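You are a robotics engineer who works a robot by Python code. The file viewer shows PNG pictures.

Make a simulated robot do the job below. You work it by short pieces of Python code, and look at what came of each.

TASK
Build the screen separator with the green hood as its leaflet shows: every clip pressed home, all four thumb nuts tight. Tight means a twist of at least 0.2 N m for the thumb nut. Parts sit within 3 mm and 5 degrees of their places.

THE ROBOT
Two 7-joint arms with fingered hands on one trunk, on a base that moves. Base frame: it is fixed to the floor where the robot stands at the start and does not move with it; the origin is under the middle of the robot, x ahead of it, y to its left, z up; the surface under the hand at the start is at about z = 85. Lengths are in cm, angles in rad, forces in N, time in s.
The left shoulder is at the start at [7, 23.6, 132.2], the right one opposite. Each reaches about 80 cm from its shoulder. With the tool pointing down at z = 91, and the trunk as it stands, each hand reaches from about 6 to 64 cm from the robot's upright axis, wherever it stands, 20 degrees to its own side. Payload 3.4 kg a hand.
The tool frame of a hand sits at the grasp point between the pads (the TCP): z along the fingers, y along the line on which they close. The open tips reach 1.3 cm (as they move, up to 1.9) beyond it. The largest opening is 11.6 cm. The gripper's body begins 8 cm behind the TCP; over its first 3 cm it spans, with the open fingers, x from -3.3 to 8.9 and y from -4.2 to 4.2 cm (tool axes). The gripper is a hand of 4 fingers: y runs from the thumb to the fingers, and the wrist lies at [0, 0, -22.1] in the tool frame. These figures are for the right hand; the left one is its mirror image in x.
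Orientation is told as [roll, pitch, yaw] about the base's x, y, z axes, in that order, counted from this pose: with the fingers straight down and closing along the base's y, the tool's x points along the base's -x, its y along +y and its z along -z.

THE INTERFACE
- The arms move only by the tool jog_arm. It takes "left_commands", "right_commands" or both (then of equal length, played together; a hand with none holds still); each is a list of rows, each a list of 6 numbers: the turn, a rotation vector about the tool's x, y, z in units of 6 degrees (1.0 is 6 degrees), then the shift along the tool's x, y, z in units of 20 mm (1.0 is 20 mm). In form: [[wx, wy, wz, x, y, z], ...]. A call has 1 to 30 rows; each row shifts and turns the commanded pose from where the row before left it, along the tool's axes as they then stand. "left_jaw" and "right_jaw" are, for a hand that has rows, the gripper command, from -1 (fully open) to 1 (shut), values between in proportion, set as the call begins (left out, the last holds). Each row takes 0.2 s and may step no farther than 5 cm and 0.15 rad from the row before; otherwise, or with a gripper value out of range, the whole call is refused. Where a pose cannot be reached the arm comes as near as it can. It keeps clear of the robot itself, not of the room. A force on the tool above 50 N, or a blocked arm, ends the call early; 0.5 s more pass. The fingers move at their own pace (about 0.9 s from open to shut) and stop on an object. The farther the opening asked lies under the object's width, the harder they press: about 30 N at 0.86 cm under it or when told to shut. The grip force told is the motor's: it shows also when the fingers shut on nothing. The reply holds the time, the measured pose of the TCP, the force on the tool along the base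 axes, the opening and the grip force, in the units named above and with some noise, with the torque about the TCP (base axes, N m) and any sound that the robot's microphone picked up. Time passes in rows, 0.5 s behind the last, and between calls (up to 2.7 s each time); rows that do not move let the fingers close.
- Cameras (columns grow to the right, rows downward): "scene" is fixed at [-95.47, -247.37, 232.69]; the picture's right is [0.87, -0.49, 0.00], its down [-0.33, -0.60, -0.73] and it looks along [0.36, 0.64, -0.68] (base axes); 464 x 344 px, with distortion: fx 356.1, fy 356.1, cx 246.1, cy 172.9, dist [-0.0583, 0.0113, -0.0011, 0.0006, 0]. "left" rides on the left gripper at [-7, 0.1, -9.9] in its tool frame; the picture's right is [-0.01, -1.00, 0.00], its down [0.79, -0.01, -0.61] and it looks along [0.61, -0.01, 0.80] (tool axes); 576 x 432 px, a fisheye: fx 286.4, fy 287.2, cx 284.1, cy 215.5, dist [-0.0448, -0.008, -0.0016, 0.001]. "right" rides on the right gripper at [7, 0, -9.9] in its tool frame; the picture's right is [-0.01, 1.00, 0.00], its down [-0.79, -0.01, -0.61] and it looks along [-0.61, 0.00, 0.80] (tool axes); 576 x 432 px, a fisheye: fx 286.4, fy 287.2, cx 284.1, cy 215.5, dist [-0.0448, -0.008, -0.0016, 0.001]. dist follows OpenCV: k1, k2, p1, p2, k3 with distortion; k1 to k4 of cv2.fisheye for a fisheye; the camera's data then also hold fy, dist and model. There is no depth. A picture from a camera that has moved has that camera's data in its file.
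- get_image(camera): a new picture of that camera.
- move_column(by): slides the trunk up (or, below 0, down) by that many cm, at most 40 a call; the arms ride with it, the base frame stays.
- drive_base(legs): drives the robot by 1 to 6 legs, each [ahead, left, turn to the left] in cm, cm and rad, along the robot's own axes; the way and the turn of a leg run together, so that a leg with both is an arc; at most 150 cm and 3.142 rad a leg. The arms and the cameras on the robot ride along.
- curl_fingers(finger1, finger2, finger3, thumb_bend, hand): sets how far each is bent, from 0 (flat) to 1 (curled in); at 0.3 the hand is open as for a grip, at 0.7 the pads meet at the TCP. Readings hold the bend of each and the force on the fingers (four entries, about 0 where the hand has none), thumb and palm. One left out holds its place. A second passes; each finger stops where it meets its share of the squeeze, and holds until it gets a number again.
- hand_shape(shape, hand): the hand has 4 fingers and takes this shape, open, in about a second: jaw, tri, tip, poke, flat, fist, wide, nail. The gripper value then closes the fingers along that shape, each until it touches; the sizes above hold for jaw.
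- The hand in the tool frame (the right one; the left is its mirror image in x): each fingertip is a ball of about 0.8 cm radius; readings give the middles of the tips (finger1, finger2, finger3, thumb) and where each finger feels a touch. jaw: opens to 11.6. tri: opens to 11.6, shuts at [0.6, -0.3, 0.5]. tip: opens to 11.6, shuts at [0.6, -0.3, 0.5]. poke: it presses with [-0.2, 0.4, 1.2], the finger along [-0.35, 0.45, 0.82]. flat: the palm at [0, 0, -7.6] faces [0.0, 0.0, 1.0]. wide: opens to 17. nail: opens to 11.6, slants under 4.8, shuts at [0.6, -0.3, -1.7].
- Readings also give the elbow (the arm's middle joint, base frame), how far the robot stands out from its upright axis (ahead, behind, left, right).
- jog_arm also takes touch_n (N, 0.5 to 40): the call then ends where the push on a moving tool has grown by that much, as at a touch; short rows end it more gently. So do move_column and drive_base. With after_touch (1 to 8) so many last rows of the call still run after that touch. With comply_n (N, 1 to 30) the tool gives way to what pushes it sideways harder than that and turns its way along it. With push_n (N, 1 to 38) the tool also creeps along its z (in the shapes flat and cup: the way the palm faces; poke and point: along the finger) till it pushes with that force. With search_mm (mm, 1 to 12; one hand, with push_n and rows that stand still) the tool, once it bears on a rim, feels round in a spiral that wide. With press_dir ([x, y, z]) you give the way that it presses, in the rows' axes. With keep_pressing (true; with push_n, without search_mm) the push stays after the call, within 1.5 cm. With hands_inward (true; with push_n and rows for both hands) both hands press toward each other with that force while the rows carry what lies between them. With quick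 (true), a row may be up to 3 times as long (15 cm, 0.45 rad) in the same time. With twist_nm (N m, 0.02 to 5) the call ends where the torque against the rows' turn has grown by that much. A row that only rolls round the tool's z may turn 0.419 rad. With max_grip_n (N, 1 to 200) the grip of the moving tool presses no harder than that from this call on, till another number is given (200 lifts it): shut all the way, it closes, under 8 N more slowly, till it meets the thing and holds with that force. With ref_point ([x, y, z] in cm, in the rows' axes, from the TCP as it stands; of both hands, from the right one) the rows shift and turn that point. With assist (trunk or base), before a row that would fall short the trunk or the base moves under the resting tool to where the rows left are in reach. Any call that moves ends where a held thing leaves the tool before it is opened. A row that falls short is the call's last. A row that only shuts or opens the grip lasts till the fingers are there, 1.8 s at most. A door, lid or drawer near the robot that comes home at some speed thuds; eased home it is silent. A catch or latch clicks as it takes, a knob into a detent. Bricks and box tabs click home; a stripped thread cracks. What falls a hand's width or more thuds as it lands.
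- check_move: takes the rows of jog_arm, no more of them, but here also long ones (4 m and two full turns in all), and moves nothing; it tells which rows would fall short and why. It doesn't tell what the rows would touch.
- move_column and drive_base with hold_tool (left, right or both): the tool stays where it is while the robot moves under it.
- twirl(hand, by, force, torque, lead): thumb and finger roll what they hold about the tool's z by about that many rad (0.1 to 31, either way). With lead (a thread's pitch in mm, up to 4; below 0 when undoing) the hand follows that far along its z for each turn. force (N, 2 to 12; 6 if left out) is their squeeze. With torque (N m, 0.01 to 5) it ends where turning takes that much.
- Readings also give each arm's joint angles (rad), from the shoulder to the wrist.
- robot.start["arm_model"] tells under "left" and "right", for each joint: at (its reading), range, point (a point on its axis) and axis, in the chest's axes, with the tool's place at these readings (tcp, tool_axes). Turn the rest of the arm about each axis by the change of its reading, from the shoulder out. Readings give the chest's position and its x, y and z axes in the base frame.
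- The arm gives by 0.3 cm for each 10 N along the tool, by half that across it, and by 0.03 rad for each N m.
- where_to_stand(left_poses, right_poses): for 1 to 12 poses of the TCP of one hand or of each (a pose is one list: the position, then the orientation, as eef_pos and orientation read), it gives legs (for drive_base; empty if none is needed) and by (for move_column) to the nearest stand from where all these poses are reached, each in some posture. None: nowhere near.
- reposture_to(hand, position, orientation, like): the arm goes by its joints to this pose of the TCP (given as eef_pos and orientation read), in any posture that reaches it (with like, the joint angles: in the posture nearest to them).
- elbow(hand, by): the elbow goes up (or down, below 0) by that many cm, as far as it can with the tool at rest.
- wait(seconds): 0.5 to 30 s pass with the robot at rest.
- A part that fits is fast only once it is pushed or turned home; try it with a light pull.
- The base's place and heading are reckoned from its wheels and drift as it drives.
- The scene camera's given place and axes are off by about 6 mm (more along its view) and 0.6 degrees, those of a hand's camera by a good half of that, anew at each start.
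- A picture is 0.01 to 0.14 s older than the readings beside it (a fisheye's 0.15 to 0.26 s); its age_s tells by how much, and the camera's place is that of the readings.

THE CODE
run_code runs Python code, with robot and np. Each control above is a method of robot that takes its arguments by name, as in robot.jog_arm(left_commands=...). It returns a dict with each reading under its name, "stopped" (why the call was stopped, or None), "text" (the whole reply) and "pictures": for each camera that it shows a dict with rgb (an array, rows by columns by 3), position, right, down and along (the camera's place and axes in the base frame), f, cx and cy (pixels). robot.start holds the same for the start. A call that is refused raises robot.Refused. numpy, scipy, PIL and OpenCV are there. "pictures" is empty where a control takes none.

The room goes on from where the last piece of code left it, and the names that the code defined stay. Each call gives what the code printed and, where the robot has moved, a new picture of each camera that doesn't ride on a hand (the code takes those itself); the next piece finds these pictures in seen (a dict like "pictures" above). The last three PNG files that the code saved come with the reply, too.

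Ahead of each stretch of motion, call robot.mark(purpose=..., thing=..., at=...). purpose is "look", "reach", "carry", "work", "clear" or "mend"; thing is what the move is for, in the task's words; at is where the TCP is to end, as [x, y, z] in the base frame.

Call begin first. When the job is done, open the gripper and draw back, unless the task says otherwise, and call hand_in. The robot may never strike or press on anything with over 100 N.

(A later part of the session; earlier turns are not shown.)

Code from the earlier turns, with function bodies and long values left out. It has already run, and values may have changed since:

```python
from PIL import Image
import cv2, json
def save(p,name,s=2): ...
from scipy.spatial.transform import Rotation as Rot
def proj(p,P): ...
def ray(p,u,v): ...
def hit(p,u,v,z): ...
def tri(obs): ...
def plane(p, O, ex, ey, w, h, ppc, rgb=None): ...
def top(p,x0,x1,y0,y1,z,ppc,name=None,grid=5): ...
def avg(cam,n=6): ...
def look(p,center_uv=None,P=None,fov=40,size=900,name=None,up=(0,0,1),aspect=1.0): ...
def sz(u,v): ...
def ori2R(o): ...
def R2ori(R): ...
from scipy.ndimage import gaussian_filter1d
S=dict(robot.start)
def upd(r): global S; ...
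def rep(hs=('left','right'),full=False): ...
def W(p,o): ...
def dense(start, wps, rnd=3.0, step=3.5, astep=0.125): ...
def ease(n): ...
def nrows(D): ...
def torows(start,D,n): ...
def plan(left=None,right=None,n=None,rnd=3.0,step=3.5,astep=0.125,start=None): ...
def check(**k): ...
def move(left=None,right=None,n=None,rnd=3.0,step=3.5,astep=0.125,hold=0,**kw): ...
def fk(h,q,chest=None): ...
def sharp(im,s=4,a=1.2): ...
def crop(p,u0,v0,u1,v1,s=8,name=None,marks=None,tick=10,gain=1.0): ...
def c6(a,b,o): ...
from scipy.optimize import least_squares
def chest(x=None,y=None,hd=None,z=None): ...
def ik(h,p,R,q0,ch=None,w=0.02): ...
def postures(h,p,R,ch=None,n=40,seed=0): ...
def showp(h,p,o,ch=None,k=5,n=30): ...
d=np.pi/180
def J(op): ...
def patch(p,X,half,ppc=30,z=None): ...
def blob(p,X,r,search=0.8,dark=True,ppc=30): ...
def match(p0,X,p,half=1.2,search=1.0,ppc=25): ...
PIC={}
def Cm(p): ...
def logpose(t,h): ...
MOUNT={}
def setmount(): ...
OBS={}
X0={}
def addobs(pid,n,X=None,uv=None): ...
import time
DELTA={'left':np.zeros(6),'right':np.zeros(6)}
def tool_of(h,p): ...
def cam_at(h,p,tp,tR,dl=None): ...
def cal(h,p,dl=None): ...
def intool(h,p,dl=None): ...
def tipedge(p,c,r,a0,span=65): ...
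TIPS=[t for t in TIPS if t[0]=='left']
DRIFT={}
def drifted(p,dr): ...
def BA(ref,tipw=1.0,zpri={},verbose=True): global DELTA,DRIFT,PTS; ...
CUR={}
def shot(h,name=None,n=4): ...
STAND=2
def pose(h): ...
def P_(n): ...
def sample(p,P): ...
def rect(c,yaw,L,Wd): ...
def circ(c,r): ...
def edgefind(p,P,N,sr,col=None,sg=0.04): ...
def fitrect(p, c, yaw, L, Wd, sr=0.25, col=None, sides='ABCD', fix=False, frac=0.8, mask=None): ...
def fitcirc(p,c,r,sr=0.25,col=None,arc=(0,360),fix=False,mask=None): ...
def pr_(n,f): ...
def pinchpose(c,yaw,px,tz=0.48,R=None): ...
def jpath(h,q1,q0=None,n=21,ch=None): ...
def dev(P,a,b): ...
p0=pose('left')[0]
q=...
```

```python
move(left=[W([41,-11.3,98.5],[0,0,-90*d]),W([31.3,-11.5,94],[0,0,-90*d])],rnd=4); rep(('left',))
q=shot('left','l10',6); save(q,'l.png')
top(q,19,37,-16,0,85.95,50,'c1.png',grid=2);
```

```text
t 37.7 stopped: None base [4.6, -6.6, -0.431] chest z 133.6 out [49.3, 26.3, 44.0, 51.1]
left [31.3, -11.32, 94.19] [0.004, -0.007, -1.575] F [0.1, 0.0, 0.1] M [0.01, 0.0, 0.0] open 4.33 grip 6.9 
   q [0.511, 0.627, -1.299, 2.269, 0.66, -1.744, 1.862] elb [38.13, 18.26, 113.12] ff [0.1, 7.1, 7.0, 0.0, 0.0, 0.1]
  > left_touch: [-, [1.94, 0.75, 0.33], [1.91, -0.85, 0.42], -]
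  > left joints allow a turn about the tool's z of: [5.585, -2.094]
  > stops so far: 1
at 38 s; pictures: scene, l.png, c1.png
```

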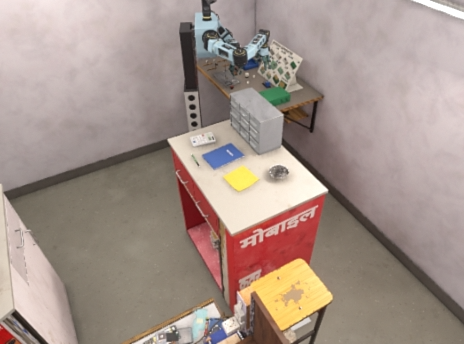

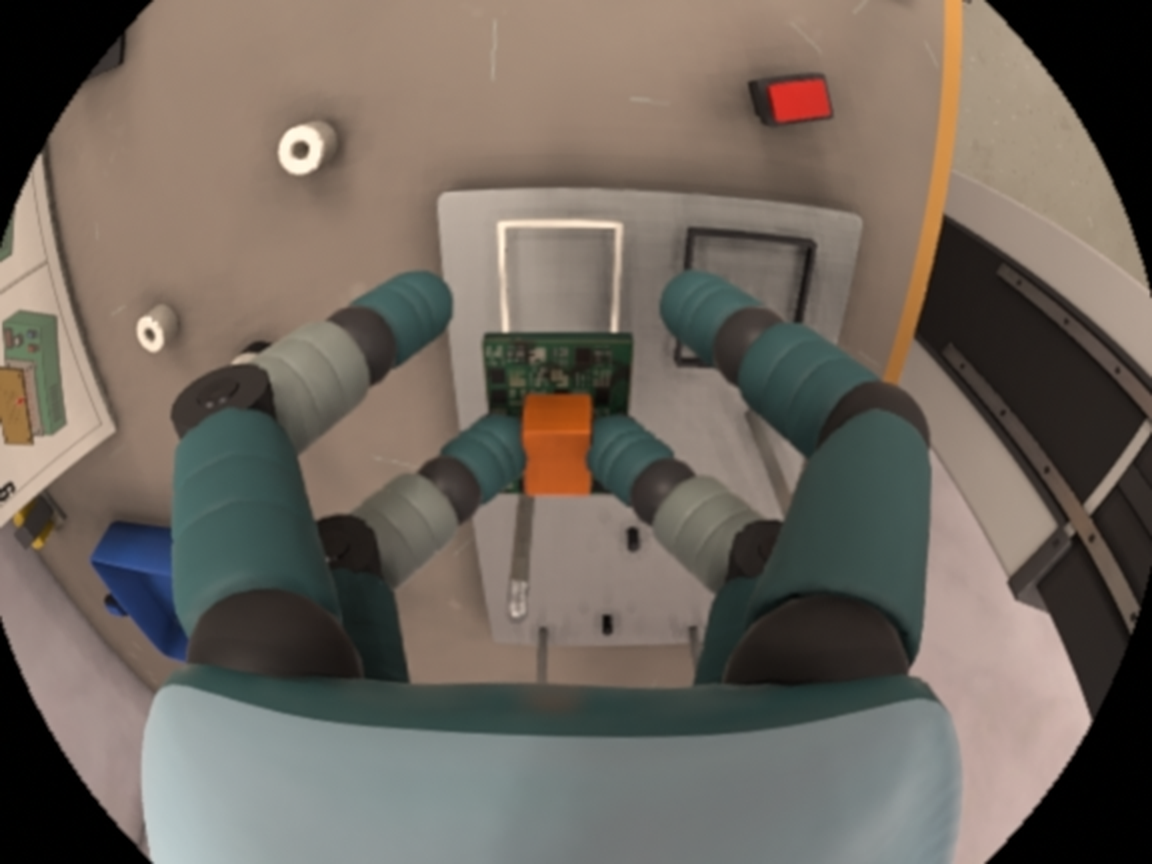

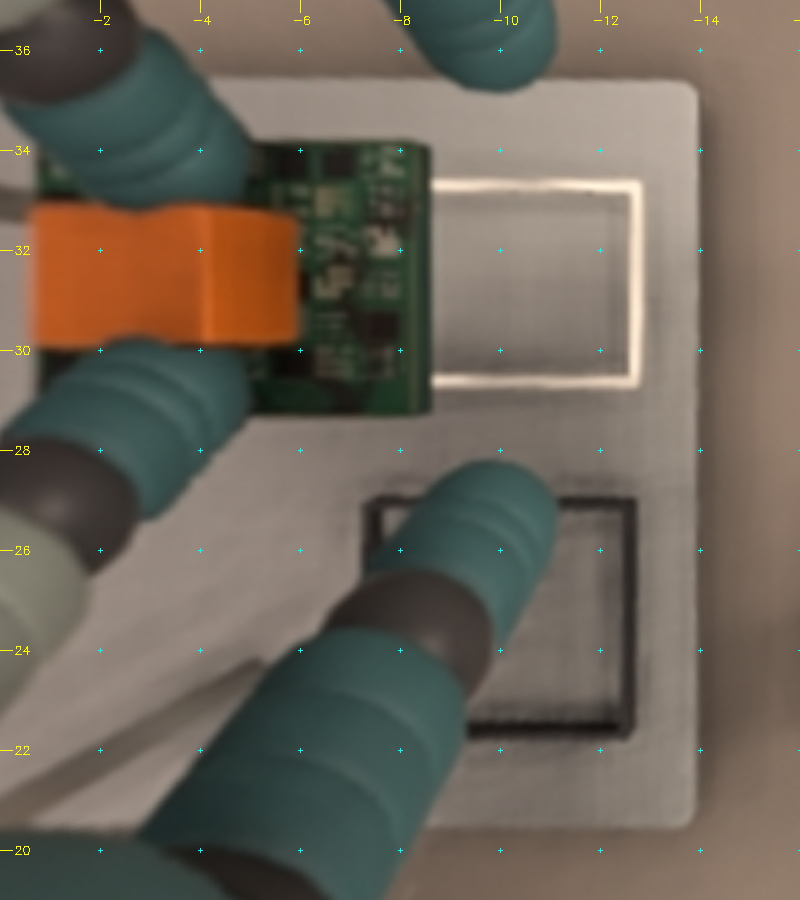

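```python
_ef=edgefind
def edgefind(p,P,N,sr,col=None,sg=0.04):
    if isinstance(col,str):
        ts=np.arange(-sr,sr+1e-6,0.01); g=sample(p,P[:,None,:]+ts[None,:,None]*N[:,None,:]).mean(2)
        m=gaussian_filter1d(g,7,axis=1,mode='nearest')*(1 if col=='bright' else -1); k=m.argmax(1); return P+ts[k][:,None]*N,m.max(1)
    return _ef(p,P,N,sr,col,sg)
FUSE={}
def fuse(h,p):
    tp,tR=tool_of(h,{k:v for k,v in p.items() if k!='tool'}); rp,rR=np.array(S[h+'_eef_pos']),ori2R(S[h+'_orientation'])
    return (tp+rp)/2,tR@Rot.from_rotvec(Rot.from_matrix(tR.T@rR).as_rotvec()/2).as_matrix()
_tool_of=tool_of
def tool_of(h,p): return p['tool'] if 'tool' in p else _tool_of(h,p)
for n,t in [('l0',0),('l1',4.7),('l2',7.4),('l3',14.2),('l4',19.0),('l5',20.2),('l6',27.4),('l7',28.4),('l8',30.9),('l9',35.3),('l10',37.7),('r0',0),('r1',4.7),('r2',7.4),('r3',14.2)]:
    h,s,p=PIC[n]; tp,tR=_tool_of(h,p); rp,rR=logpose(t,h); rv=Rot.from_matrix(tR.T@rR).as_rotvec()
    print(n,(rp-tp).round(2),rv.round(4),end=' | ')
    p['tool']=((tp+rp)/2,tR@Rot.from_rotvec(rv/2).as_matrix())
def shot(h,name=None,n=4):
    p=avg(h,n); p['tool']=fuse(h,p); CUR[h]=p['tool']+(S['time'],)
    if name: PIC[name]=(h,STAND,p)
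    return cal(h,p)
def pose(h):
    if h not in CUR or CUR[h][2]!=S['time']:
        CUR[h]=fuse(h,robot.get_image(camera=h)['pictures'][h])+(S['time'],)
    return CUR[h][0].copy(),CUR[h][1].copy()
CUR.clear()
print()
ims=[top(P_(n),19,37,-16,14,85.5,24,grid=2) for n in ('r0','l9','l10','l1')]
Image.fromarray(np.vstack([np.hstack(ims[:2]),np.hstack(ims[2:])])).save('c1.png')
```

```text
l0 [0.   0.1  0.02] [-0.0004 -0.0002  0.0005] | l1 [-0.09  0.04 -0.01] [ 0.0011 -0.001  -0.0002] | l2 [ 0.14  0.15 -0.05] [-0.0007  0.0002 -0.0013] | l3 [ 0.03 -0.08  0.07] [ 0.0007 -0.0007  0.0001] | l4 [-0.16  0.04  0.04] [-0.0006  0.0017  0.0008] | l5 [0.01 0.13 0.01] [ 0.0011 -0.0021 -0.0005] | l6 [0.16 0.02 0.12] [-0.0015 -0.0029  0.0013] | l7 [0.04 0.07 0.11] [-0.001  -0.0006 -0.    ] | l8 [-0.02  0.22  0.03] [ 0.0014 -0.0013  0.001 ] | l9 [-0.09  0.1   0.07] [0.0005 0.0006 0.0023] | l10 [ 0.06  0.06 -0.01] [-0.0003 -0.0004  0.0012] | r0 [-0.14 -0.04 -0.02] [-0.0001 -0.0006  0.0001] | r1 [ 0.11  0.04 -0.12] [ 0.0007 -0.0001 -0.0019] | r2 [-0.15  0.02 -0.04] [-0.0002 -0.0018  0.0014] | r3 [ 0.01 -0.08 -0.03] [-0.0004  0.0025  0.0004] |
at 38 s; pictures: c1.png
```

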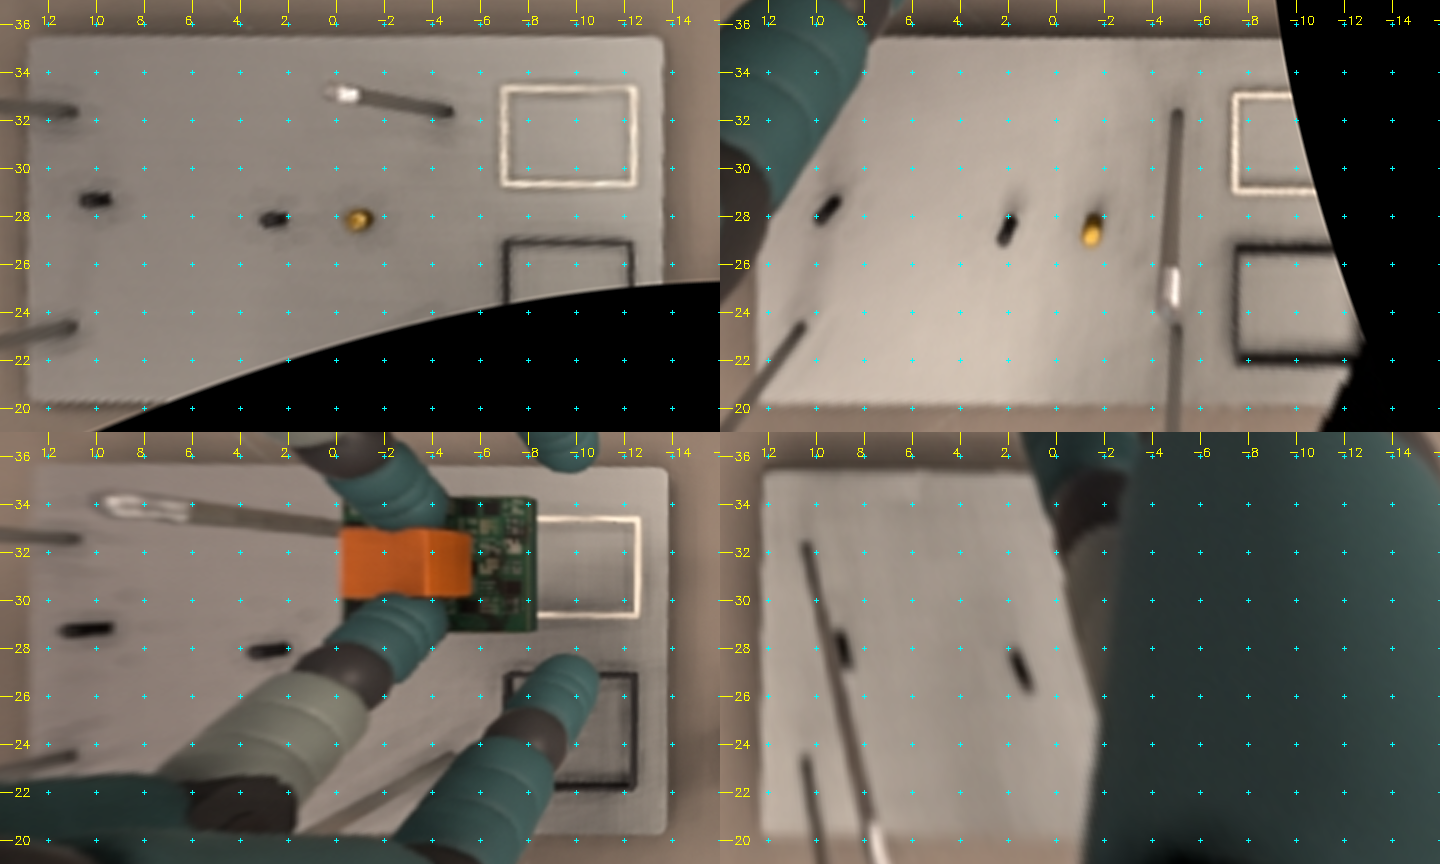

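```python
import warnings; warnings.filterwarnings('ignore')
def visible(n,X):
    q=P_(n); uv=proj(q,X)
    if not(6<uv[0]<570 and 6<uv[1]<335) or np.hypot(uv[0]-284,uv[1]-215)>282: return False
    return True
def montage(cands,half=1.3,ppc=30,cols=14,name='c1.png'):
    T=[]
    for pid,n,X in cands:
        im=patch(P_(n),X,half,ppc).copy(); c=im.shape[0]//2; cv2.drawMarker(im,(c,c),(0,255,255),0,6); cv2.putText(im,pid+' '+n,(1,9),0,0.33,(0,255,0),1); T.append(im)
    while len(T)%cols: T.append(T[0]*0)
    Image.fromarray(np.vstack([np.hstack(T[i:i+cols]) for i in range(0,len(T),cols)])).save(name)
def findblobs(F,names,minc=35):
    C=[]
    for pid,(X,r) in F.items():
        for n in names:
            if n in OBS.get(pid,{}) or not visible(n,X): continue
            q=P_(n); Y=blob(q,X,r,search=0.8)
            if not np.all(np.isfinite(Y)): continue
            ring=sample(q,circ(Y,r*1.8)); c=sample(q,Y[None])[0]
            if ring.mean(1).min()-c.mean()>minc*0.5 and ring.mean()-c.mean()>minc and (ring[:,0]>ring[:,1]-3).all(): C.append((pid,n,Y))
    return C
F={'S1':((40.2,-16.0,86.6),.3),'S2':((50.1,-9.3,86.6),.3),'S3':((35.0,34.6,86.6),.3),'S4':((28.3,36.4,86.6),.3),'N1':((42.8,29.8,85.9),.27),'N2':((32.4,26.8,85.9),.27),'N3':((22.3,-42.0,85.9),.27),'N4':((63.7,34.8,85.9),.27),
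 'H1':((35.5,-24.8,85.4),.33),'H2':((35.5,-33.7,85.4),.33)}
for k_ in ('tpA','tpB','tpC','tpD'): F[k_]=(PTS[k_],.33)
C=findblobs(F,list(PIC)); montage(C,ppc=36); print(len(C))
print([(a,b,c.round(1)[:2].tolist()) for a,b,c in C])
```

```text
54
[('S1', 'l0', [40.3, -15.5]), ('S1', 'l1', [40.5, -15.5]), ('S1', 'r0', [40.0, -15.9]), ('S1', 'r1', [40.2, -16.0]), ('S1', 'l10', [39.9, -16.2]), ('S2', 'l0', [49.9, -9.1]), ('S2', 'l1', [50.0, -9.1]), ('S2', 'r0', [49.6, -9.4]), ('S2', 'r1', [49.8, -9.4]), ('S2', 'l10', [49.3, -9.8]), ('S3', 'l0', [34.6, 34.8]), ('S3', 'l8', [34.6, 34.5]), ('S4', 'l0', [27.9, 36.6]), ('S4', 'l1', [27.9, 36.4]), ('N1', 'l0', [42.6, 29.9]), ('N1', 'l1', [42.6, 29.8]), ('N1', 'r0', [42.3, 30.3]), ('N1', 'r1', [42.3, 30.4]), ('N1', 'l8', [42.5, 29.6]), ('N1', 'l9', [42.5, 29.6]), ('N2', 'l0', [32.3, 27.0]), ('N2', 'l1', [32.3, 26.9]), ('N2', 'r0', [31.9, 27.2]), ('N3', 'r0', [22.3, -41.7]), ('N4', 'l1', [64.0, 34.3]), ('H1', 'l0', [35.4, -24.6]), ('H1', 'l1', [35.6, -24.5]), ('H1', 'r0', [35.5, -24.5]), ('H1', 'r1', [35.6, -24.4]), ('H2', 'l0', [35.3, -33.6]), ('H2', 'l1', [35.4, -33.4]), ('H2', 'r0', [35.5, -33.3]), ('H2', 'r1', [35.6, -33.3]), ('tpA', 'r0', [58.0, 38.3]), ('tpA', 'r1', [58.1, 38.4]), ('tpA', 'l6', [57.7, 37.8]), ('tpA', 'l7', [57.7, 37.8]), ('tpA', 'l9', [58.2, 37.5]), ('tpB', 'r1', [58.5, 22.8]), ('tpB', 'l5', [58.3, 22.1]), ('tpB', 'l6', [58.1, 22.1]), ('tpB', 'l7', [58.1, 22.1]), ('tpB', 'l8', [58.3, 22.0]), ('tpC', 'r0', [49.1, 38.0]), ('tpC', 'r1', [49.2, 38.1]), ('tpC', 'l5', [49.1, 37.4]), ('tpC', 'l6', [48.7, 37.6]), ('tpC', 'l7', [48.7, 37.6]), ('tpC', 'l8', [49.2, 37.2]), ('tpC', 'l9', [49.3, 37.4]), ('tpD', 'r0', [49.5, 22.4]), ('tpD', 'r1', [49.6, 22.5]), ('tpD', 'l8', [49.5, 21.8]), ('tpD', 'l9', [49.6, 21.9])]
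at 38 s; pictures: c1.png
```

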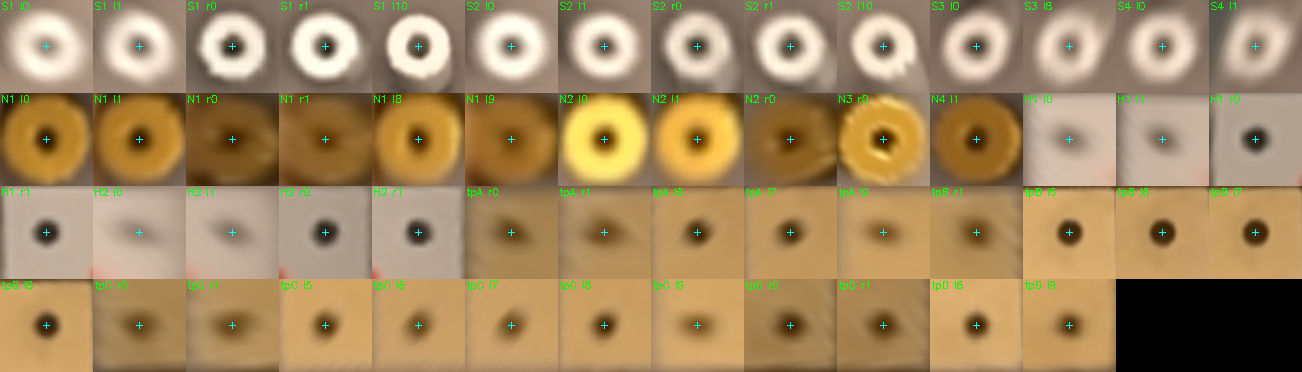

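```python
for pid,n,X in C: addobs(pid,n,X)
def corners(f):
    a=np.array([np.cos(f['yaw']),np.sin(f['yaw']),0]);b=np.array([-a[1],a[0],0])
    return {s:f['c']+a*f['L']/2*i+b*f['W']/2*j for s,(i,j) in {'AC':(1,1),'AD':(1,-1),'BC':(-1,1),'BD':(-1,-1)}.items()}
for n,sides,msk,cs in [('r0','ABCD',None,['AC','AD','BC','BD']),('r1','ABCD',None,['AC','AD','BC','BD']),('l9','ACD',lambda e:e[:,1]>-9.6,['AC','AD']),('l10','BCD',lambda e:e[:,1]<-8.9,['BC','BD'])]:
    f=fitrect(P_(n),[31.3,-9.95,85.9],np.pi/2,5.4,3.9,sr=0.4,col='bright',sides=sides,mask=msk,frac=0.85); pr_(n,f)
    for c_ in cs: addobs('wf'+c_,n,corners(f)[c_])
ims=[crop(P_('r0'),380,15,540,110,5),crop(P_('l9'),410,20,570,115,5),crop(P_('l9'),410,150,570,245,5),crop(P_('l10'),220,255,380,350,5),crop(P_('r1'),410,5,570,100,5),crop(P_('l0'),340,215,500,310,5)]
Image.fromarray(np.vstack([np.hstack(ims[i:i+2]) for i in (0,2,4)])).save('c1.png')
import inspect
src=None
```

```text
r0 {'c': [31.306, -9.8, 85.9], 'yaw': 89.95, 'L': 5.354, 'W': 3.941, 'err': 0.009}
r1 {'c': [31.394, -9.723, 85.9], 'yaw': 89.86, 'L': 5.364, 'W': 3.931, 'err': 0.009}
l9 {'c': [31.231, -10.155, 85.9], 'yaw': 89.75, 'L': 5.4, 'W': 3.938, 'err': 0.002}
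l10 {'c': [31.373, -9.992, 85.9], 'yaw': 89.43, 'L': 5.4, 'W': 3.935, 'err': 0.008}
at 38 s; pictures: c1.png
```

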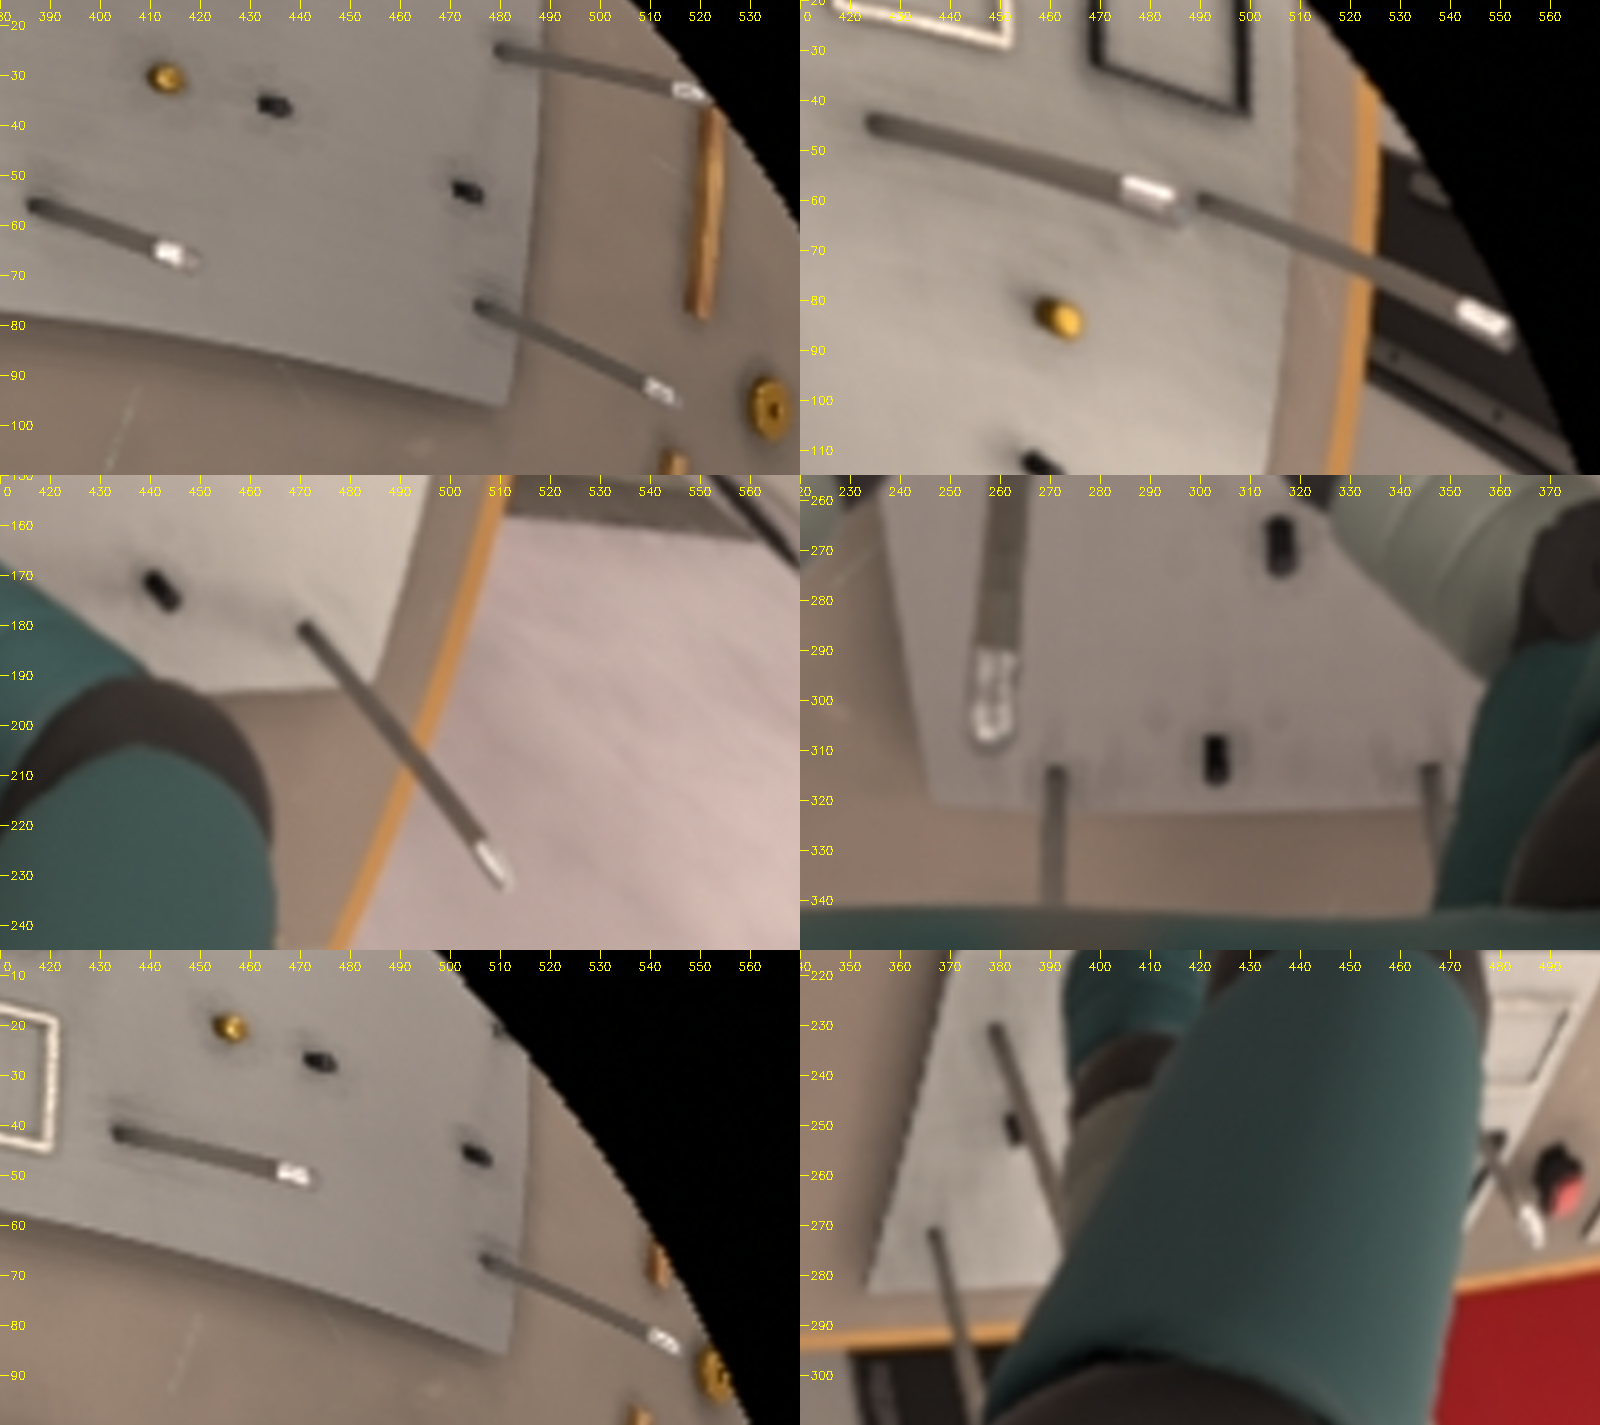

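```python
man={'rAt':((32.3,-4.7,94.8),{'r0':(418,67.2),'l9':(485.5,62),'l10':(258.5,307),'r1':(471.7,50.6)}),
'rAf':((32.3,-4.7,85.5),{'r0':(386.8,56),'l9':(424.8,44.8),'r1':(433.8,41.6)}),
'rBt':((23.3,-4.7,94.8),{'l9':(550.8,87.5),'l0':(487.7,273.5)}),
'rCf':((32.3,10.7,85.5),{'r0':(476,76.3),'l10':(271.2,313.5),'r1':(477.3,67),'l0':(379,230.3)}),
'rDf':((23.3,10.7,85.5),{'r0':(480,24.8),'l9':(470.8,180.5),'l10':(346,313),'l0':(366.7,271.5)}),
'rDt':((23.3,10.7,94.8),{'l9':(511.3,231.5),'r0':(520.5,34.3)}),
'nip':((27.8,-1.5,86.5),{'r0':(413.8,30.8),'l9':(463.6,84.2),'r1':(456.8,20.8)}),
'pg2':((27.8,2,86.5),{'r0':(436.4,36.6),'l10':(316.2,272.6),'r1':(475.4,27.8)}),
'pg1':((28.6,9.3,86.5),{'r0':(475,53.8),'l9':(443.8,175),'l10':(303.3,314.8),'r1':(506.6,46.6)})}
for pid,(X,o) in man.items():
    for n,uv in o.items(): addobs(pid,n,X,uv)
# hood marks between the right pictures
addobs('hh1','r1',(36.8,-45,91.4),c6(519,486,(40,0)));addobs('hh1','r0',None,c6(428,511,(20,30)))
addobs('hh2','r1',(36.8,-54,91.4),c6(229,572,(40,0)));addobs('hh2','r0',None,c6(204,577,(20,30)))
addobs('hh3','r1',(52.2,-45,91.4),c6(654,1112,(40,0)))
for n in ('r2','r3'):
    Y=blob(P_(n),(52.4,-44.8,91.2),.33,search=1.0); print(n,Y); addobs('hh3',n,Y)
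def BA(ref,tipw=1.0,zpri={},verbose=True,only=None):
    global DELTA,DRIFT,PTS,PERR
    pids=[k for k in OBS if len(OBS[k])>=2]; names=sorted({n for k in pids for n in OBS[k]})
    stands=sorted({PIC[n][1] for n in names}-{ref})
    TP={n:tool_of(PIC[n][0],PIC[n][2]) for n in names}
    o1=13; o2=o1+4*len(stands); o3=o2+6*len(names)
    x0=np.zeros(o3+3*len(pids)); x0[:6]=DELTA['left'];x0[6:12]=DELTA['right'];x0[12]=0.75
    x0[o3:]=np.ravel([X0[k] for k in pids])
    byn={n:([i for i,k in enumerate(pids) if n in OBS[k]],np.array([OBS[k][n] for k in pids if n in OBS[k]])) for n in names}
    TR=[]
    for h,n,X,E in TIPS:
        q=dict(PIC[n][2],right=np.array([1.,0,0]),down=np.array([0,1.,0]),along=np.array([0,0,1.])); TR.append(np.array([ray(q,*e) for e in E]))
    def f(x,parts=False):
        dl={'left':x[:6],'right':x[6:12]}; X=x[o3:].reshape(-1,3); res=[];pp={}
        for j,n in enumerate(names):
            h,s,p=PIC[n]; e=x[o2+6*j:o2+6*j+6]; tp,tR=TP[n]
            q=cam_at(h,p,tp+e[:3],tR@Rot.from_rotvec(e[3:]).as_matrix(),dl[h])
            if s!=ref: i=stands.index(s); q=drifted(q,x[o1+4*i:o1+4*i+4])
            r=proj(q,X[byn[n][0]])-byn[n][1]; pp[n]=r
            res+= [r.ravel()/0.3, e[:3]/0.06, e[3:]/0.0008]
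        for (h,n,Xt,E),rays in zip(TIPS,TR):
            q=intool(h,PIC[n][2],dl[h]); c=np.array([q['right'],q['down'],q['along']])@(Xt-q['position'])
            r=np.linalg.norm(np.cross(rays,c),axis=1)-x[12]; res.append(r/0.12*tipw)
        for h in dl: res+=[dl[h][:3]/0.3,dl[h][3:]/0.005]
        res.append((x[o1:o2].reshape(-1,4)/[0.4,0.4,0.006,0.02]).ravel()); res.append([(x[12]-0.77)/0.05])
        res.append([(X[pids.index(k),2]-z)/s for k,(z,s) in zpri.items() if k in pids])
        return pp if parts else np.concatenate(res)
    s=least_squares(f,x0,loss='soft_l1',x_scale='jac',max_nfev=40); x=s.x
    sd=np.sqrt(np.diag(np.linalg.pinv(s.jac.T@s.jac)))
    DELTA={'left':x[:6],'right':x[6:12]}; DRIFT={st:x[o1+4*i:o1+4*i+4] for i,st in enumerate(stands)}; DRIFT[ref]=np.zeros(4)
    PTS={k:x[o3+3*i:o3+3*i+3] for i,k in enumerate(pids)}; PERR={n:x[o2+6*j:o2+6*j+6] for j,n in enumerate(names)}
    X0.update(PTS)
    if verbose:
        print('L',x[:6].round(4),sd[:6].round(4));print('R',x[6:12].round(4),sd[6:12].round(4),'r',x[12].round(3)); print({k:v.round(3).tolist() for k,v in DRIFT.items()})
        print({k:(round(float(np.sqrt((v**2).mean())),2),PERR[k][:3].round(2).tolist()) for k,v in f(x,True).items()})
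        print('; '.join('%s %s'%(k,v.round(2).tolist()) for k,v in PTS.items() if only is None or k in only))
np.set_printoptions(suppress=True,linewidth=200)
def P_(n):
    h,s,p=PIC[n]; tp,tR=tool_of(h,p); e=PERR.get(n,np.zeros(6))
    q=cam_at(h,p,tp+e[:3],tR@Rot.from_rotvec(e[3:]).as_matrix()); return drifted(q,DRIFT[s]) if s in DRIFT else q
t0=time.time(); BA(2); print(time.time()-t0)
```

```text
r2 [ 52.33623375 -44.64132744  91.2       ]
r3 [ 51.94025006 -44.66502231  91.2       ]
L [ 0.2201 -0.2792 -0.4135 -0.0028 -0.0047 -0.0049] [0.0452 0.0278 0.0617 0.0016 0.0021 0.0017]
R [-0.2323  0.1852  0.4951 -0.0031 -0.011  -0.0024] [0.0653 0.0376 0.0584 0.0018 0.0031 0.0019] r 0.73
{0: [-0.298, -0.133, -0.006, -0.002], 1: [-0.449, 0.069, -0.008, 0.006], 2: [0.0, 0.0, 0.0, 0.0]}
{'l0': (5.62, [-0.07, 0.01, 0.03]), 'l1': (0.13, [0.03, 0.0, 0.03]), 'l10': (0.38, [0.14, 0.03, 0.15]), 'l2': (0.1, [0.02, 0.19, 0.08]), 'l3': (0.2, [-0.33, 0.21, 0.0]), 'l4': (0.13, [-0.22, 0.17, 0.18]), 'l5': (0.09, [-0.04, -0.15, 0.01]), 'l6': (0.11, [0.03, -0.04, -0.08]), 'l7': (0.06, [0.05, -0.08, -0.1]), 'l8': (0.35, [0.02, -0.07, -0.05]), 'l9': (1.19, [0.05, 0.12, 0.02]), 'r0': (0.6, [0.05, -0.02, -0.07]), 'r1': (4.22, [-0.01, 0.0, -0.09]), 'r2': (0.22, [-0.07, -0.2, 0.03]), 'r3': (0.06, [-0.03, -0.01, -0.03])}
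tpA [57.87, 37.27, 86.18]; tpB [58.23, 22.07, 86.17]; tpC [49.16, 37.06, 86.17]; tpD [49.5, 21.86, 86.13]; d1 [55.99, 26.09, 86.13]; d2 [51.56, 25.97, 86.13]; d3 [55.82, 33.22, 86.07]; d4 [51.39, 33.1, 86.11]; box [72.16, 25.31, 86.9]; S1 [40.0, -15.86, 86.88]; S2 [49.52, -9.43, 86.91]; S3 [34.22, 34.53, 86.79]; S4 [27.13, 36.45, 86.45]; N1 [42.39, 29.45, 86.45]; N2 [32.15, 26.54, 86.41]; H1 [35.49, -24.13, 86.14]; H2 [35.45, -32.64, 86.25]; wfAC [29.6, -7.51, 87.19]; wfAD [33.36, -7.48, 87.1]; wfBC [29.4, -12.64, 86.95]; wfBD [33.27, -12.52, 86.48]; rAt [32.44, -5.1, 95.71]; rAf [32.3, -4.95, 85.69]; rBt [29.12, -5.19, 99.69]; rCf [32.41, 10.24, 85.89]; rDf [23.56, 10.33, 85.88]; rDt [23.37, 10.61, 95.45]; nip [27.89, -1.62, 86.68]; pg2 [27.93, 2.03, 86.7]; pg1 [28.77, 9.08, 86.81]; hh1 [36.48, -43.84, 92.26]; hh2 [36.47, -52.26, 92.24]; hh3 [51.71, -44.11, 91.67]
23.295872688293457
at 38 s; pictures: none, as the robot has not moved
```

```python
def bigres(th=0.9):
    for k in PTS:
        for n,uv in OBS[k].items():
            e=proj(P_(n),PTS[k])-uv
            if np.linalg.norm(e)>th: print(k,n,e.round(1),end='; ')
    print()
bigres()
OBS['rAt']['l0']=OBS['rBt'].pop('l0')
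print(c6(654,1112,(40,0)),OBS['hh3'])
```

```text
tpD l9 [-0.8 -0.5]; N1 l8 [ 0.7 -0.7]; N2 r0 [ 0.9 -0.1]; wfAC r1 [ 0.7 -0.6]; wfAC l9 [-0.3 -4. ]; wfAD l9 [-0.3 -3.6]; wfBC r0 [-0.3 -1.4]; wfBC r1 [-0.1 -1.8]; wfBD r0 [ 0.2 -1. ]; wfBD r1 [-0.3 -1.1]; rAt r0 [-1.   2.3]; rAt r1 [-1.1  2.9]; rAf l9 [0.3 1.9]; rAf r1 [-2.2  0.5]; rBt l0 [ 0.  34.7]; rCf r0 [-1.7  0.1]; rCf r1 [27.5  0.4]; rDf r0 [-1.1  0.6]; nip l9 [0.2 1.1]; nip r1 [-1.4  0.1]; pg2 l10 [0.9 0. ]; pg2 r1 [-1.   0.5]; pg1 l9 [0.2 1. ]; pg1 r1 [-1.2  0.3]; hh3 r1 [1.6 0.3]; 
(149.0, 185.33333333333334) {'r1': array([149.        , 185.33333333]), 'r2': array([77.263163  , 61.87904231]), 'r3': array([221.81939151, 139.96929199])}
at 38 s; pictures: none, as the robot has not moved
```

```python
DELTA={'left':np.array([0.226,-0.3218,-0.235,-0.0013,0.0013,0.0024]),'right':np.array([-0.3609,0.238,0.4537,-0.0005,0.0002,-0.002])}
DRIFT={0:np.array([0.062,0.019,-0.004,0.002]),1:np.array([0.041,0.019,-0.004,0.003]),2:np.zeros(4)}
DRIFT[0][2]=0.002;DRIFT[1][2]=0.003;DRIFT[0][3]=0;DRIFT[1][3]=0
PERR={}
def addobs(pid,n,X=None,uv=None):
    if uv is None: uv=proj(P_(n),X)
    OBS.setdefault(pid,{})[n]=np.array(uv,float)
    if X is not None and pid not in X0: X0[pid]=np.array(X,float)
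for pid,n,X in C:
    Y=blob(P_(n),X,F[pid][1],search=0.5); addobs(pid,n,Y); X0[pid]=np.array(F[pid][0],float)
for n,sides,msk,cs in [('r0','ABCD',None,['AC','AD','BC','BD']),('r1','ABCD',None,['AC','AD','BC','BD']),('l9','ACD',lambda e:e[:,1]>-9.6,['AC','AD']),('l10','BCD',lambda e:e[:,1]<-8.9,['BC','BD'])]:
    f=fitrect(P_(n),[31.3,-9.95,85.9],np.pi/2,5.4,3.9,sr=0.4,col='bright',sides=sides,mask=msk,frac=0.85)
    for c_ in cs: addobs('wf'+c_,n,corners(f)[c_]); X0['wf'+c_]=corners(f)[c_]
for n in ('r2','r3'): addobs('hh3',n,blob(P_(n),(52.4,-44.8,91.2),.33,search=1.0))
OBS['rCf']['r1']=np.array([507.3,67])
BA(2); bigres()
```

```text
L [ 0.2264 -0.326  -0.2565 -0.0024  0.0015  0.0008] [0.038  0.0229 0.0519 0.0012 0.0014 0.0012]
R [-0.3653  0.3075  0.5024  0.0029 -0.0018  0.0022] [0.0563 0.0337 0.052  0.0014 0.0021 0.0015] r 0.754
{0: [0.051, -0.152, -0.003, -0.005], 1: [-0.028, -0.089, -0.004, 0.004], 2: [0.0, 0.0, 0.0, 0.0]}
{'l0': (0.13, [-0.02, -0.03, 0.0]), 'l1': (0.07, [0.04, -0.02, 0.03]), 'l10': (0.09, [0.07, 0.0, 0.08]), 'l2': (0.08, [-0.0, 0.02, 0.03]), 'l3': (0.13, [-0.05, 0.01, -0.04]), 'l4': (0.13, [-0.03, -0.1, 0.02]), 'l5': (0.09, [-0.05, -0.03, 0.02]), 'l6': (0.08, [0.09, 0.07, -0.07]), 'l7': (0.07, [0.06, 0.03, -0.08]), 'l8': (0.1, [-0.01, 0.06, 0.01]), 'l9': (0.1, [-0.02, -0.01, 0.02]), 'r0': (0.16, [0.03, 0.03, -0.07]), 'r1': (0.13, [-0.04, -0.01, -0.03]), 'r2': (0.02, [0.01, 0.01, -0.0]), 'r3': (0.06, [-0.01, -0.04, 0.02])}
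tpA [58.03, 37.33, 85.8]; tpB [58.37, 22.01, 85.73]; tpC [49.25, 37.16, 85.78]; tpD [49.58, 21.83, 85.74]; d1 [56.12, 26.07, 85.72]; d2 [51.64, 25.98, 85.71]; d3 [55.95, 33.26, 85.69]; d4 [51.49, 33.17, 85.71]; box [72.34, 25.05, 86.94]; S1 [40.2, -16.1, 86.27]; S2 [49.87, -9.57, 86.27]; S3 [34.33, 34.71, 86.38]; S4 [27.34, 36.6, 86.17]; N1 [42.49, 29.69, 85.91]; N2 [32.18, 26.75, 85.89]; H1 [35.55, -24.64, 85.43]; H2 [35.51, -33.45, 85.49]; wfAC [29.51, -7.46, 86.28]; wfAD [33.38, -7.47, 86.27]; wfBC [29.48, -12.75, 86.28]; wfBD [33.36, -12.76, 86.22]; rAt [32.42, -5.14, 95.62]; rAf [32.45, -5.09, 85.93]; rCf [32.53, 10.31, 85.9]; rDf [23.67, 10.34, 85.93]; rDt [23.75, 10.26, 95.7]; nip [28.09, -1.75, 86.85]; pg2 [28.11, 1.72, 86.98]; pg1 [28.92, 8.85, 86.99]; hh1 [36.93, -44.85, 91.15]; hh2 [36.94, -53.76, 91.02]; hh3 [52.42, -45.06, 90.9]
rAt r0 [-0.9 -0.4];
at 38 s; pictures: none, as the robot has not moved
```

```python
def toolpose(n):
    h,s,p=PIC[n]; q=P_(n); dl=DELTA[h]
    C=np.array([q['right'],q['down'],q['along']]).T; tR=C@MOUNT[h][1].T@Rot.from_rotvec(dl[3:]).as_matrix().T
    return q['position']-tR@(MOUNT[h][0]+dl[:3]),tR
print(toolpose('l7')[0],toolpose('l10')[0],R2ori(toolpose('l10')[1])/d)
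zb=toolpose('l7')[0][2]-86.94
for n in ('l7','l8','l10'):
    q=intool('left',PIC[n][2])
    fb=fitrect(q,[2.05,0,zb],0,2.0,1.62,col=[1,0,-1],sides='AB',frac=0.5,fix=True);pr_(n+' box',fb)
    fp=fitrect(q,[2.05,0,zb+1.5],0,4.95,3.45,sides='BCD',mask=lambda e:e[:,0]<1.2,frac=0.85);pr_(n+' pcb',fp)
crop(q,220,150,340,260,9,'c1.png',marks=[rect([2.05,0,zb],0,2.0,1.62),rect([2.05,0,zb+1.5],0,2.0,1.62),rect([2.05,0,zb+1.5],0,4.95,3.45),rect([2.05,0,zb+1.7],0,4.95,3.45)]);
```

```text
[72.02879037 23.13224371 86.83486728] [ 31.33743631 -11.34407605  94.27838925] [  0.21795889  -0.39240871 -90.20728893]
l7 box {'c': [4.693, 22.736, -0.105], 'yaw': -8.8, 'L': 2.0, 'W': 1.62, 'err': 0.049}
l7 pcb {'c': [1.914, -0.028, 1.395], 'yaw': -0.55, 'L': 4.95, 'W': 3.391, 'err': 0.002}
l8 box {'c': [1.458, 6.572, -0.105], 'yaw': 6.82, 'L': 2.0, 'W': 1.62, 'err': 0.084}
l8 pcb {'c': [1.708, 0.008, 1.395], 'yaw': -0.18, 'L': 4.95, 'W': 3.483, 'err': 0.001}
l10 box {'c': [2.047, 3.577, -0.105], 'yaw': -7.93, 'L': 2.0, 'W': 1.62, 'err': 0.074}
l10 pcb {'c': [2.048, -0.043, 1.395], 'yaw': -1.38, 'L': 4.95, 'W': 3.48, 'err': 0.012}
at 38 s; pictures: c1.png
```

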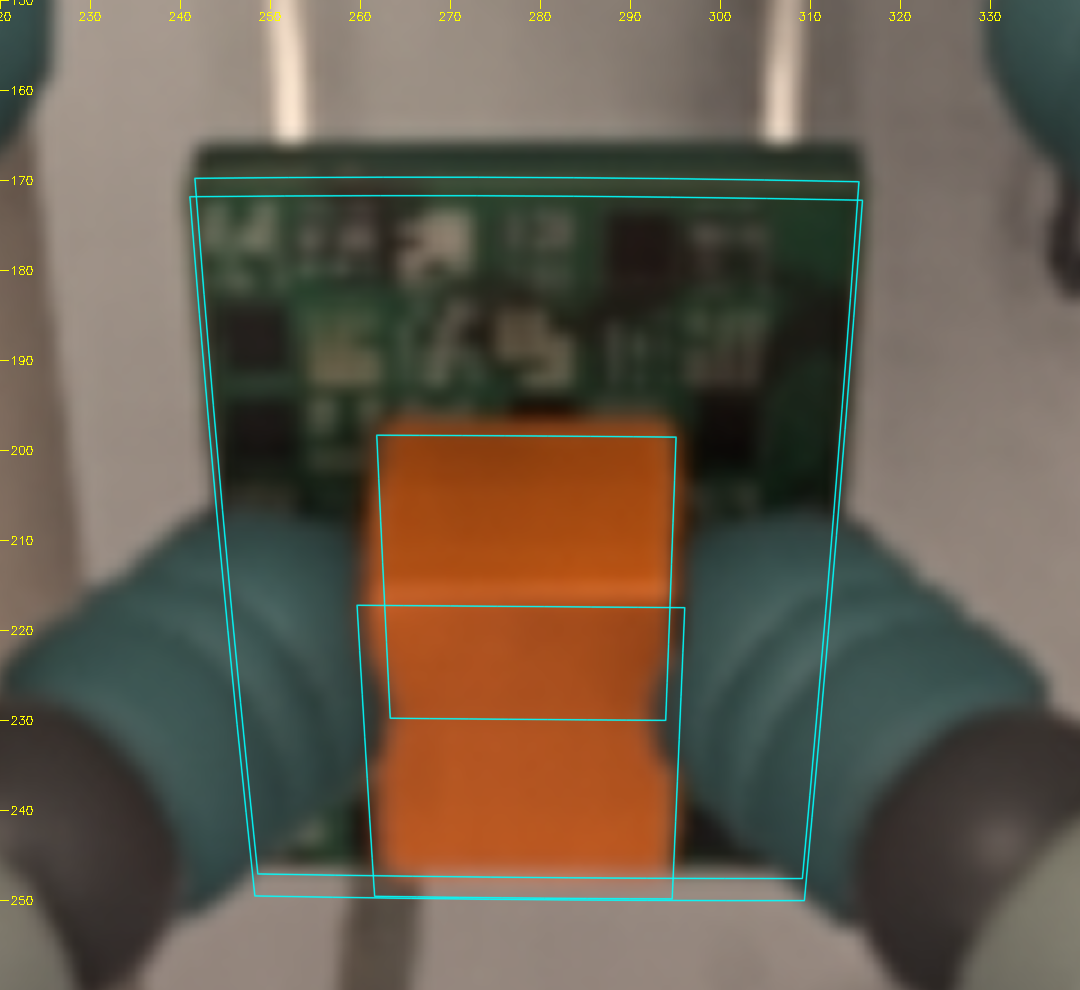

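```python
def setpose(h,n): CUR[h]=toolpose(n)+(S['time'],)
setpose('left','l10')
T=W([31.42,-12.03,88.35],[0,0,-90.3*d])
move(left=[T],step=2.0); rep(('left',))
q=shot('left','l11',6)
f=fitrect(q,[31.43,-10.11,86.27],np.pi/2,5.29,3.88,sr=0.25,col='bright',sides='BCD',mask=lambda e:e[:,1]<-11.9,frac=0.9,fix=True); pr_('frame',f)
tp,tR=pose('left'); print(tp,R2ori(tR)/d,'frame in tool',tR.T@(f['c']-tp))
crop(q,210,140,350,260,8,'c1.png',marks=[rect(f['c'],f['yaw'],5.29,3.88)]);
```

```text
t 39.2 stopped: None base [4.6, -6.6, -0.431] chest z 133.62 out [49.3, 26.3, 42.7, 51.1]
left [31.28, -12.01, 88.26] [0.001, 0.002, -1.574] F [1.1, 0.6, 3.1] M [0.07, 0.0, -0.03] open 4.33 grip 8.0 
   q [0.457, 0.585, -1.356, 2.082, 0.567, -1.599, 1.806] elb [36.83, 18.05, 111.96] ff [0.0, 7.8, 7.3, 0.1, 0.0, 0.0]
  > left_touch: [-, [1.91, 0.77, 0.38], [1.82, -0.77, 0.33], -]
  > left joints allow a turn about the tool's z of: [5.585, -2.094]
  > stops so far: 1
frame {'c': [31.477, -10.258, 86.27], 'yaw': 89.32, 'L': 5.29, 'W': 3.88, 'err': 0.016}
[ 31.25898732 -12.05819175  88.23178298] [  0.01980032   0.15383297 -90.21872038] frame in tool [1.79576487 0.21076324 1.96668445]
at 39 s; pictures: scene, c1.png
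```

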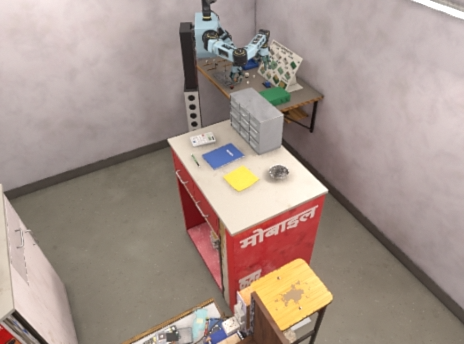

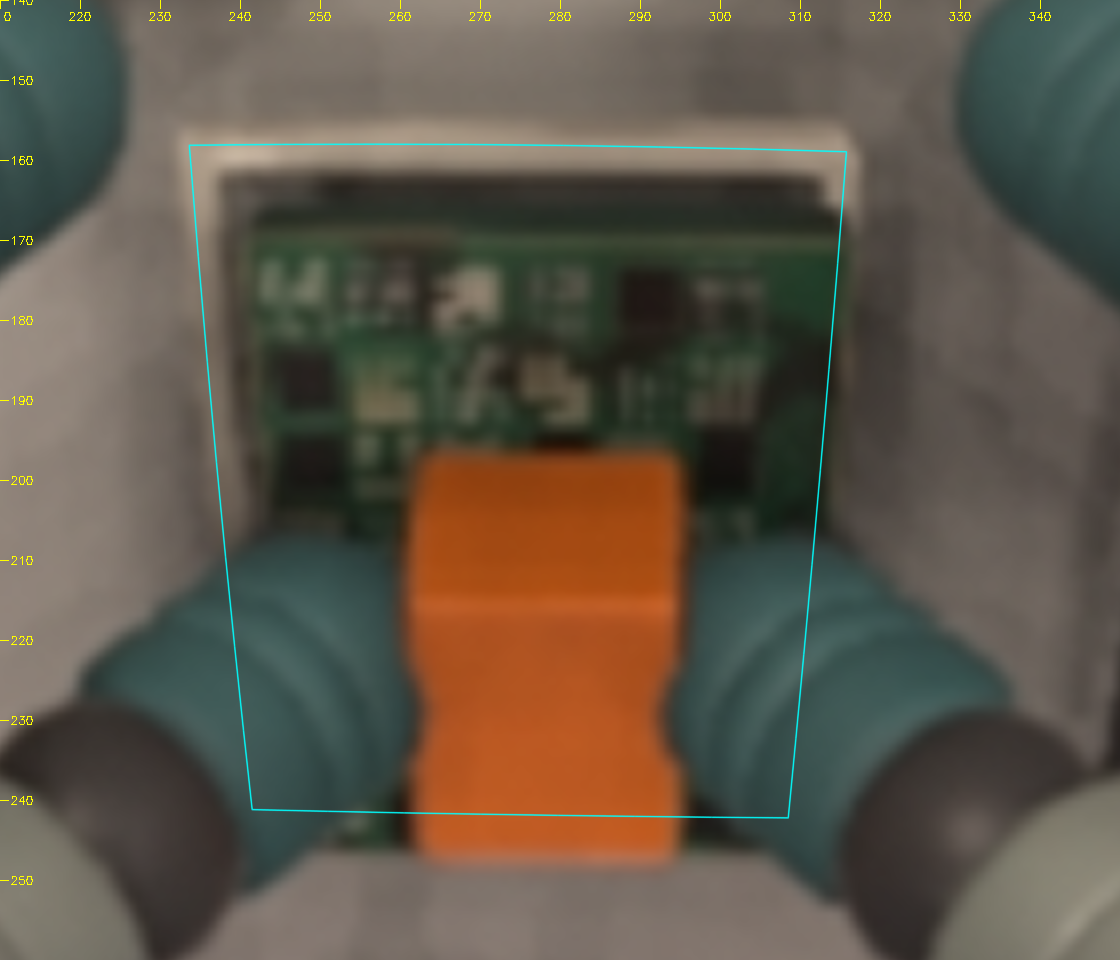

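```python
def rel(h,dp,drv=(0,0,0),**kw):
    p,R=pose(h); return move(**{h:[(p+np.array(dp,float),Rot.from_rotvec(drv).as_matrix()@R)]},**kw)
rel('left',[0.19,-0.04,0],hold=3); rep(('left',))
q=shot('left','l12',6)
tp,tR=pose('left'); print(tp,R2ori(tR)/d)
crop(q,210,140,350,260,8,'c1.png',marks=[rect([31.43,-10.11,86.27],89.7*d,5.29,3.88)]);
```

```text
t 40.1 stopped: None base [4.6, -6.6, -0.431] chest z 133.69 out [49.3, 26.3, 42.7, 51.2]
left [31.55, -12.1, 88.18] [0.001, 0.002, -1.574] F [-0.6, -1.9, 1.7] M [0.02, 0.04, 0.02] open 4.33 grip 7.4 
   q [0.459, 0.586, -1.353, 2.077, 0.569, -1.592, 1.801] elb [36.84, 18.06, 111.85] ff [0.1, 7.0, 8.0, 0.0, 0.0, 0.0]
  > left_touch: [-, [1.93, 0.87, 0.44], [1.92, -0.83, 0.39], -]
  > left joints allow a turn about the tool's z of: [5.585, -2.094]
  > stops so far: 1
[ 31.51891947 -12.1707613   88.11140045] [  0.07005636   0.11027239 -90.18823192]
at 40 s; pictures: scene, c1.png
```

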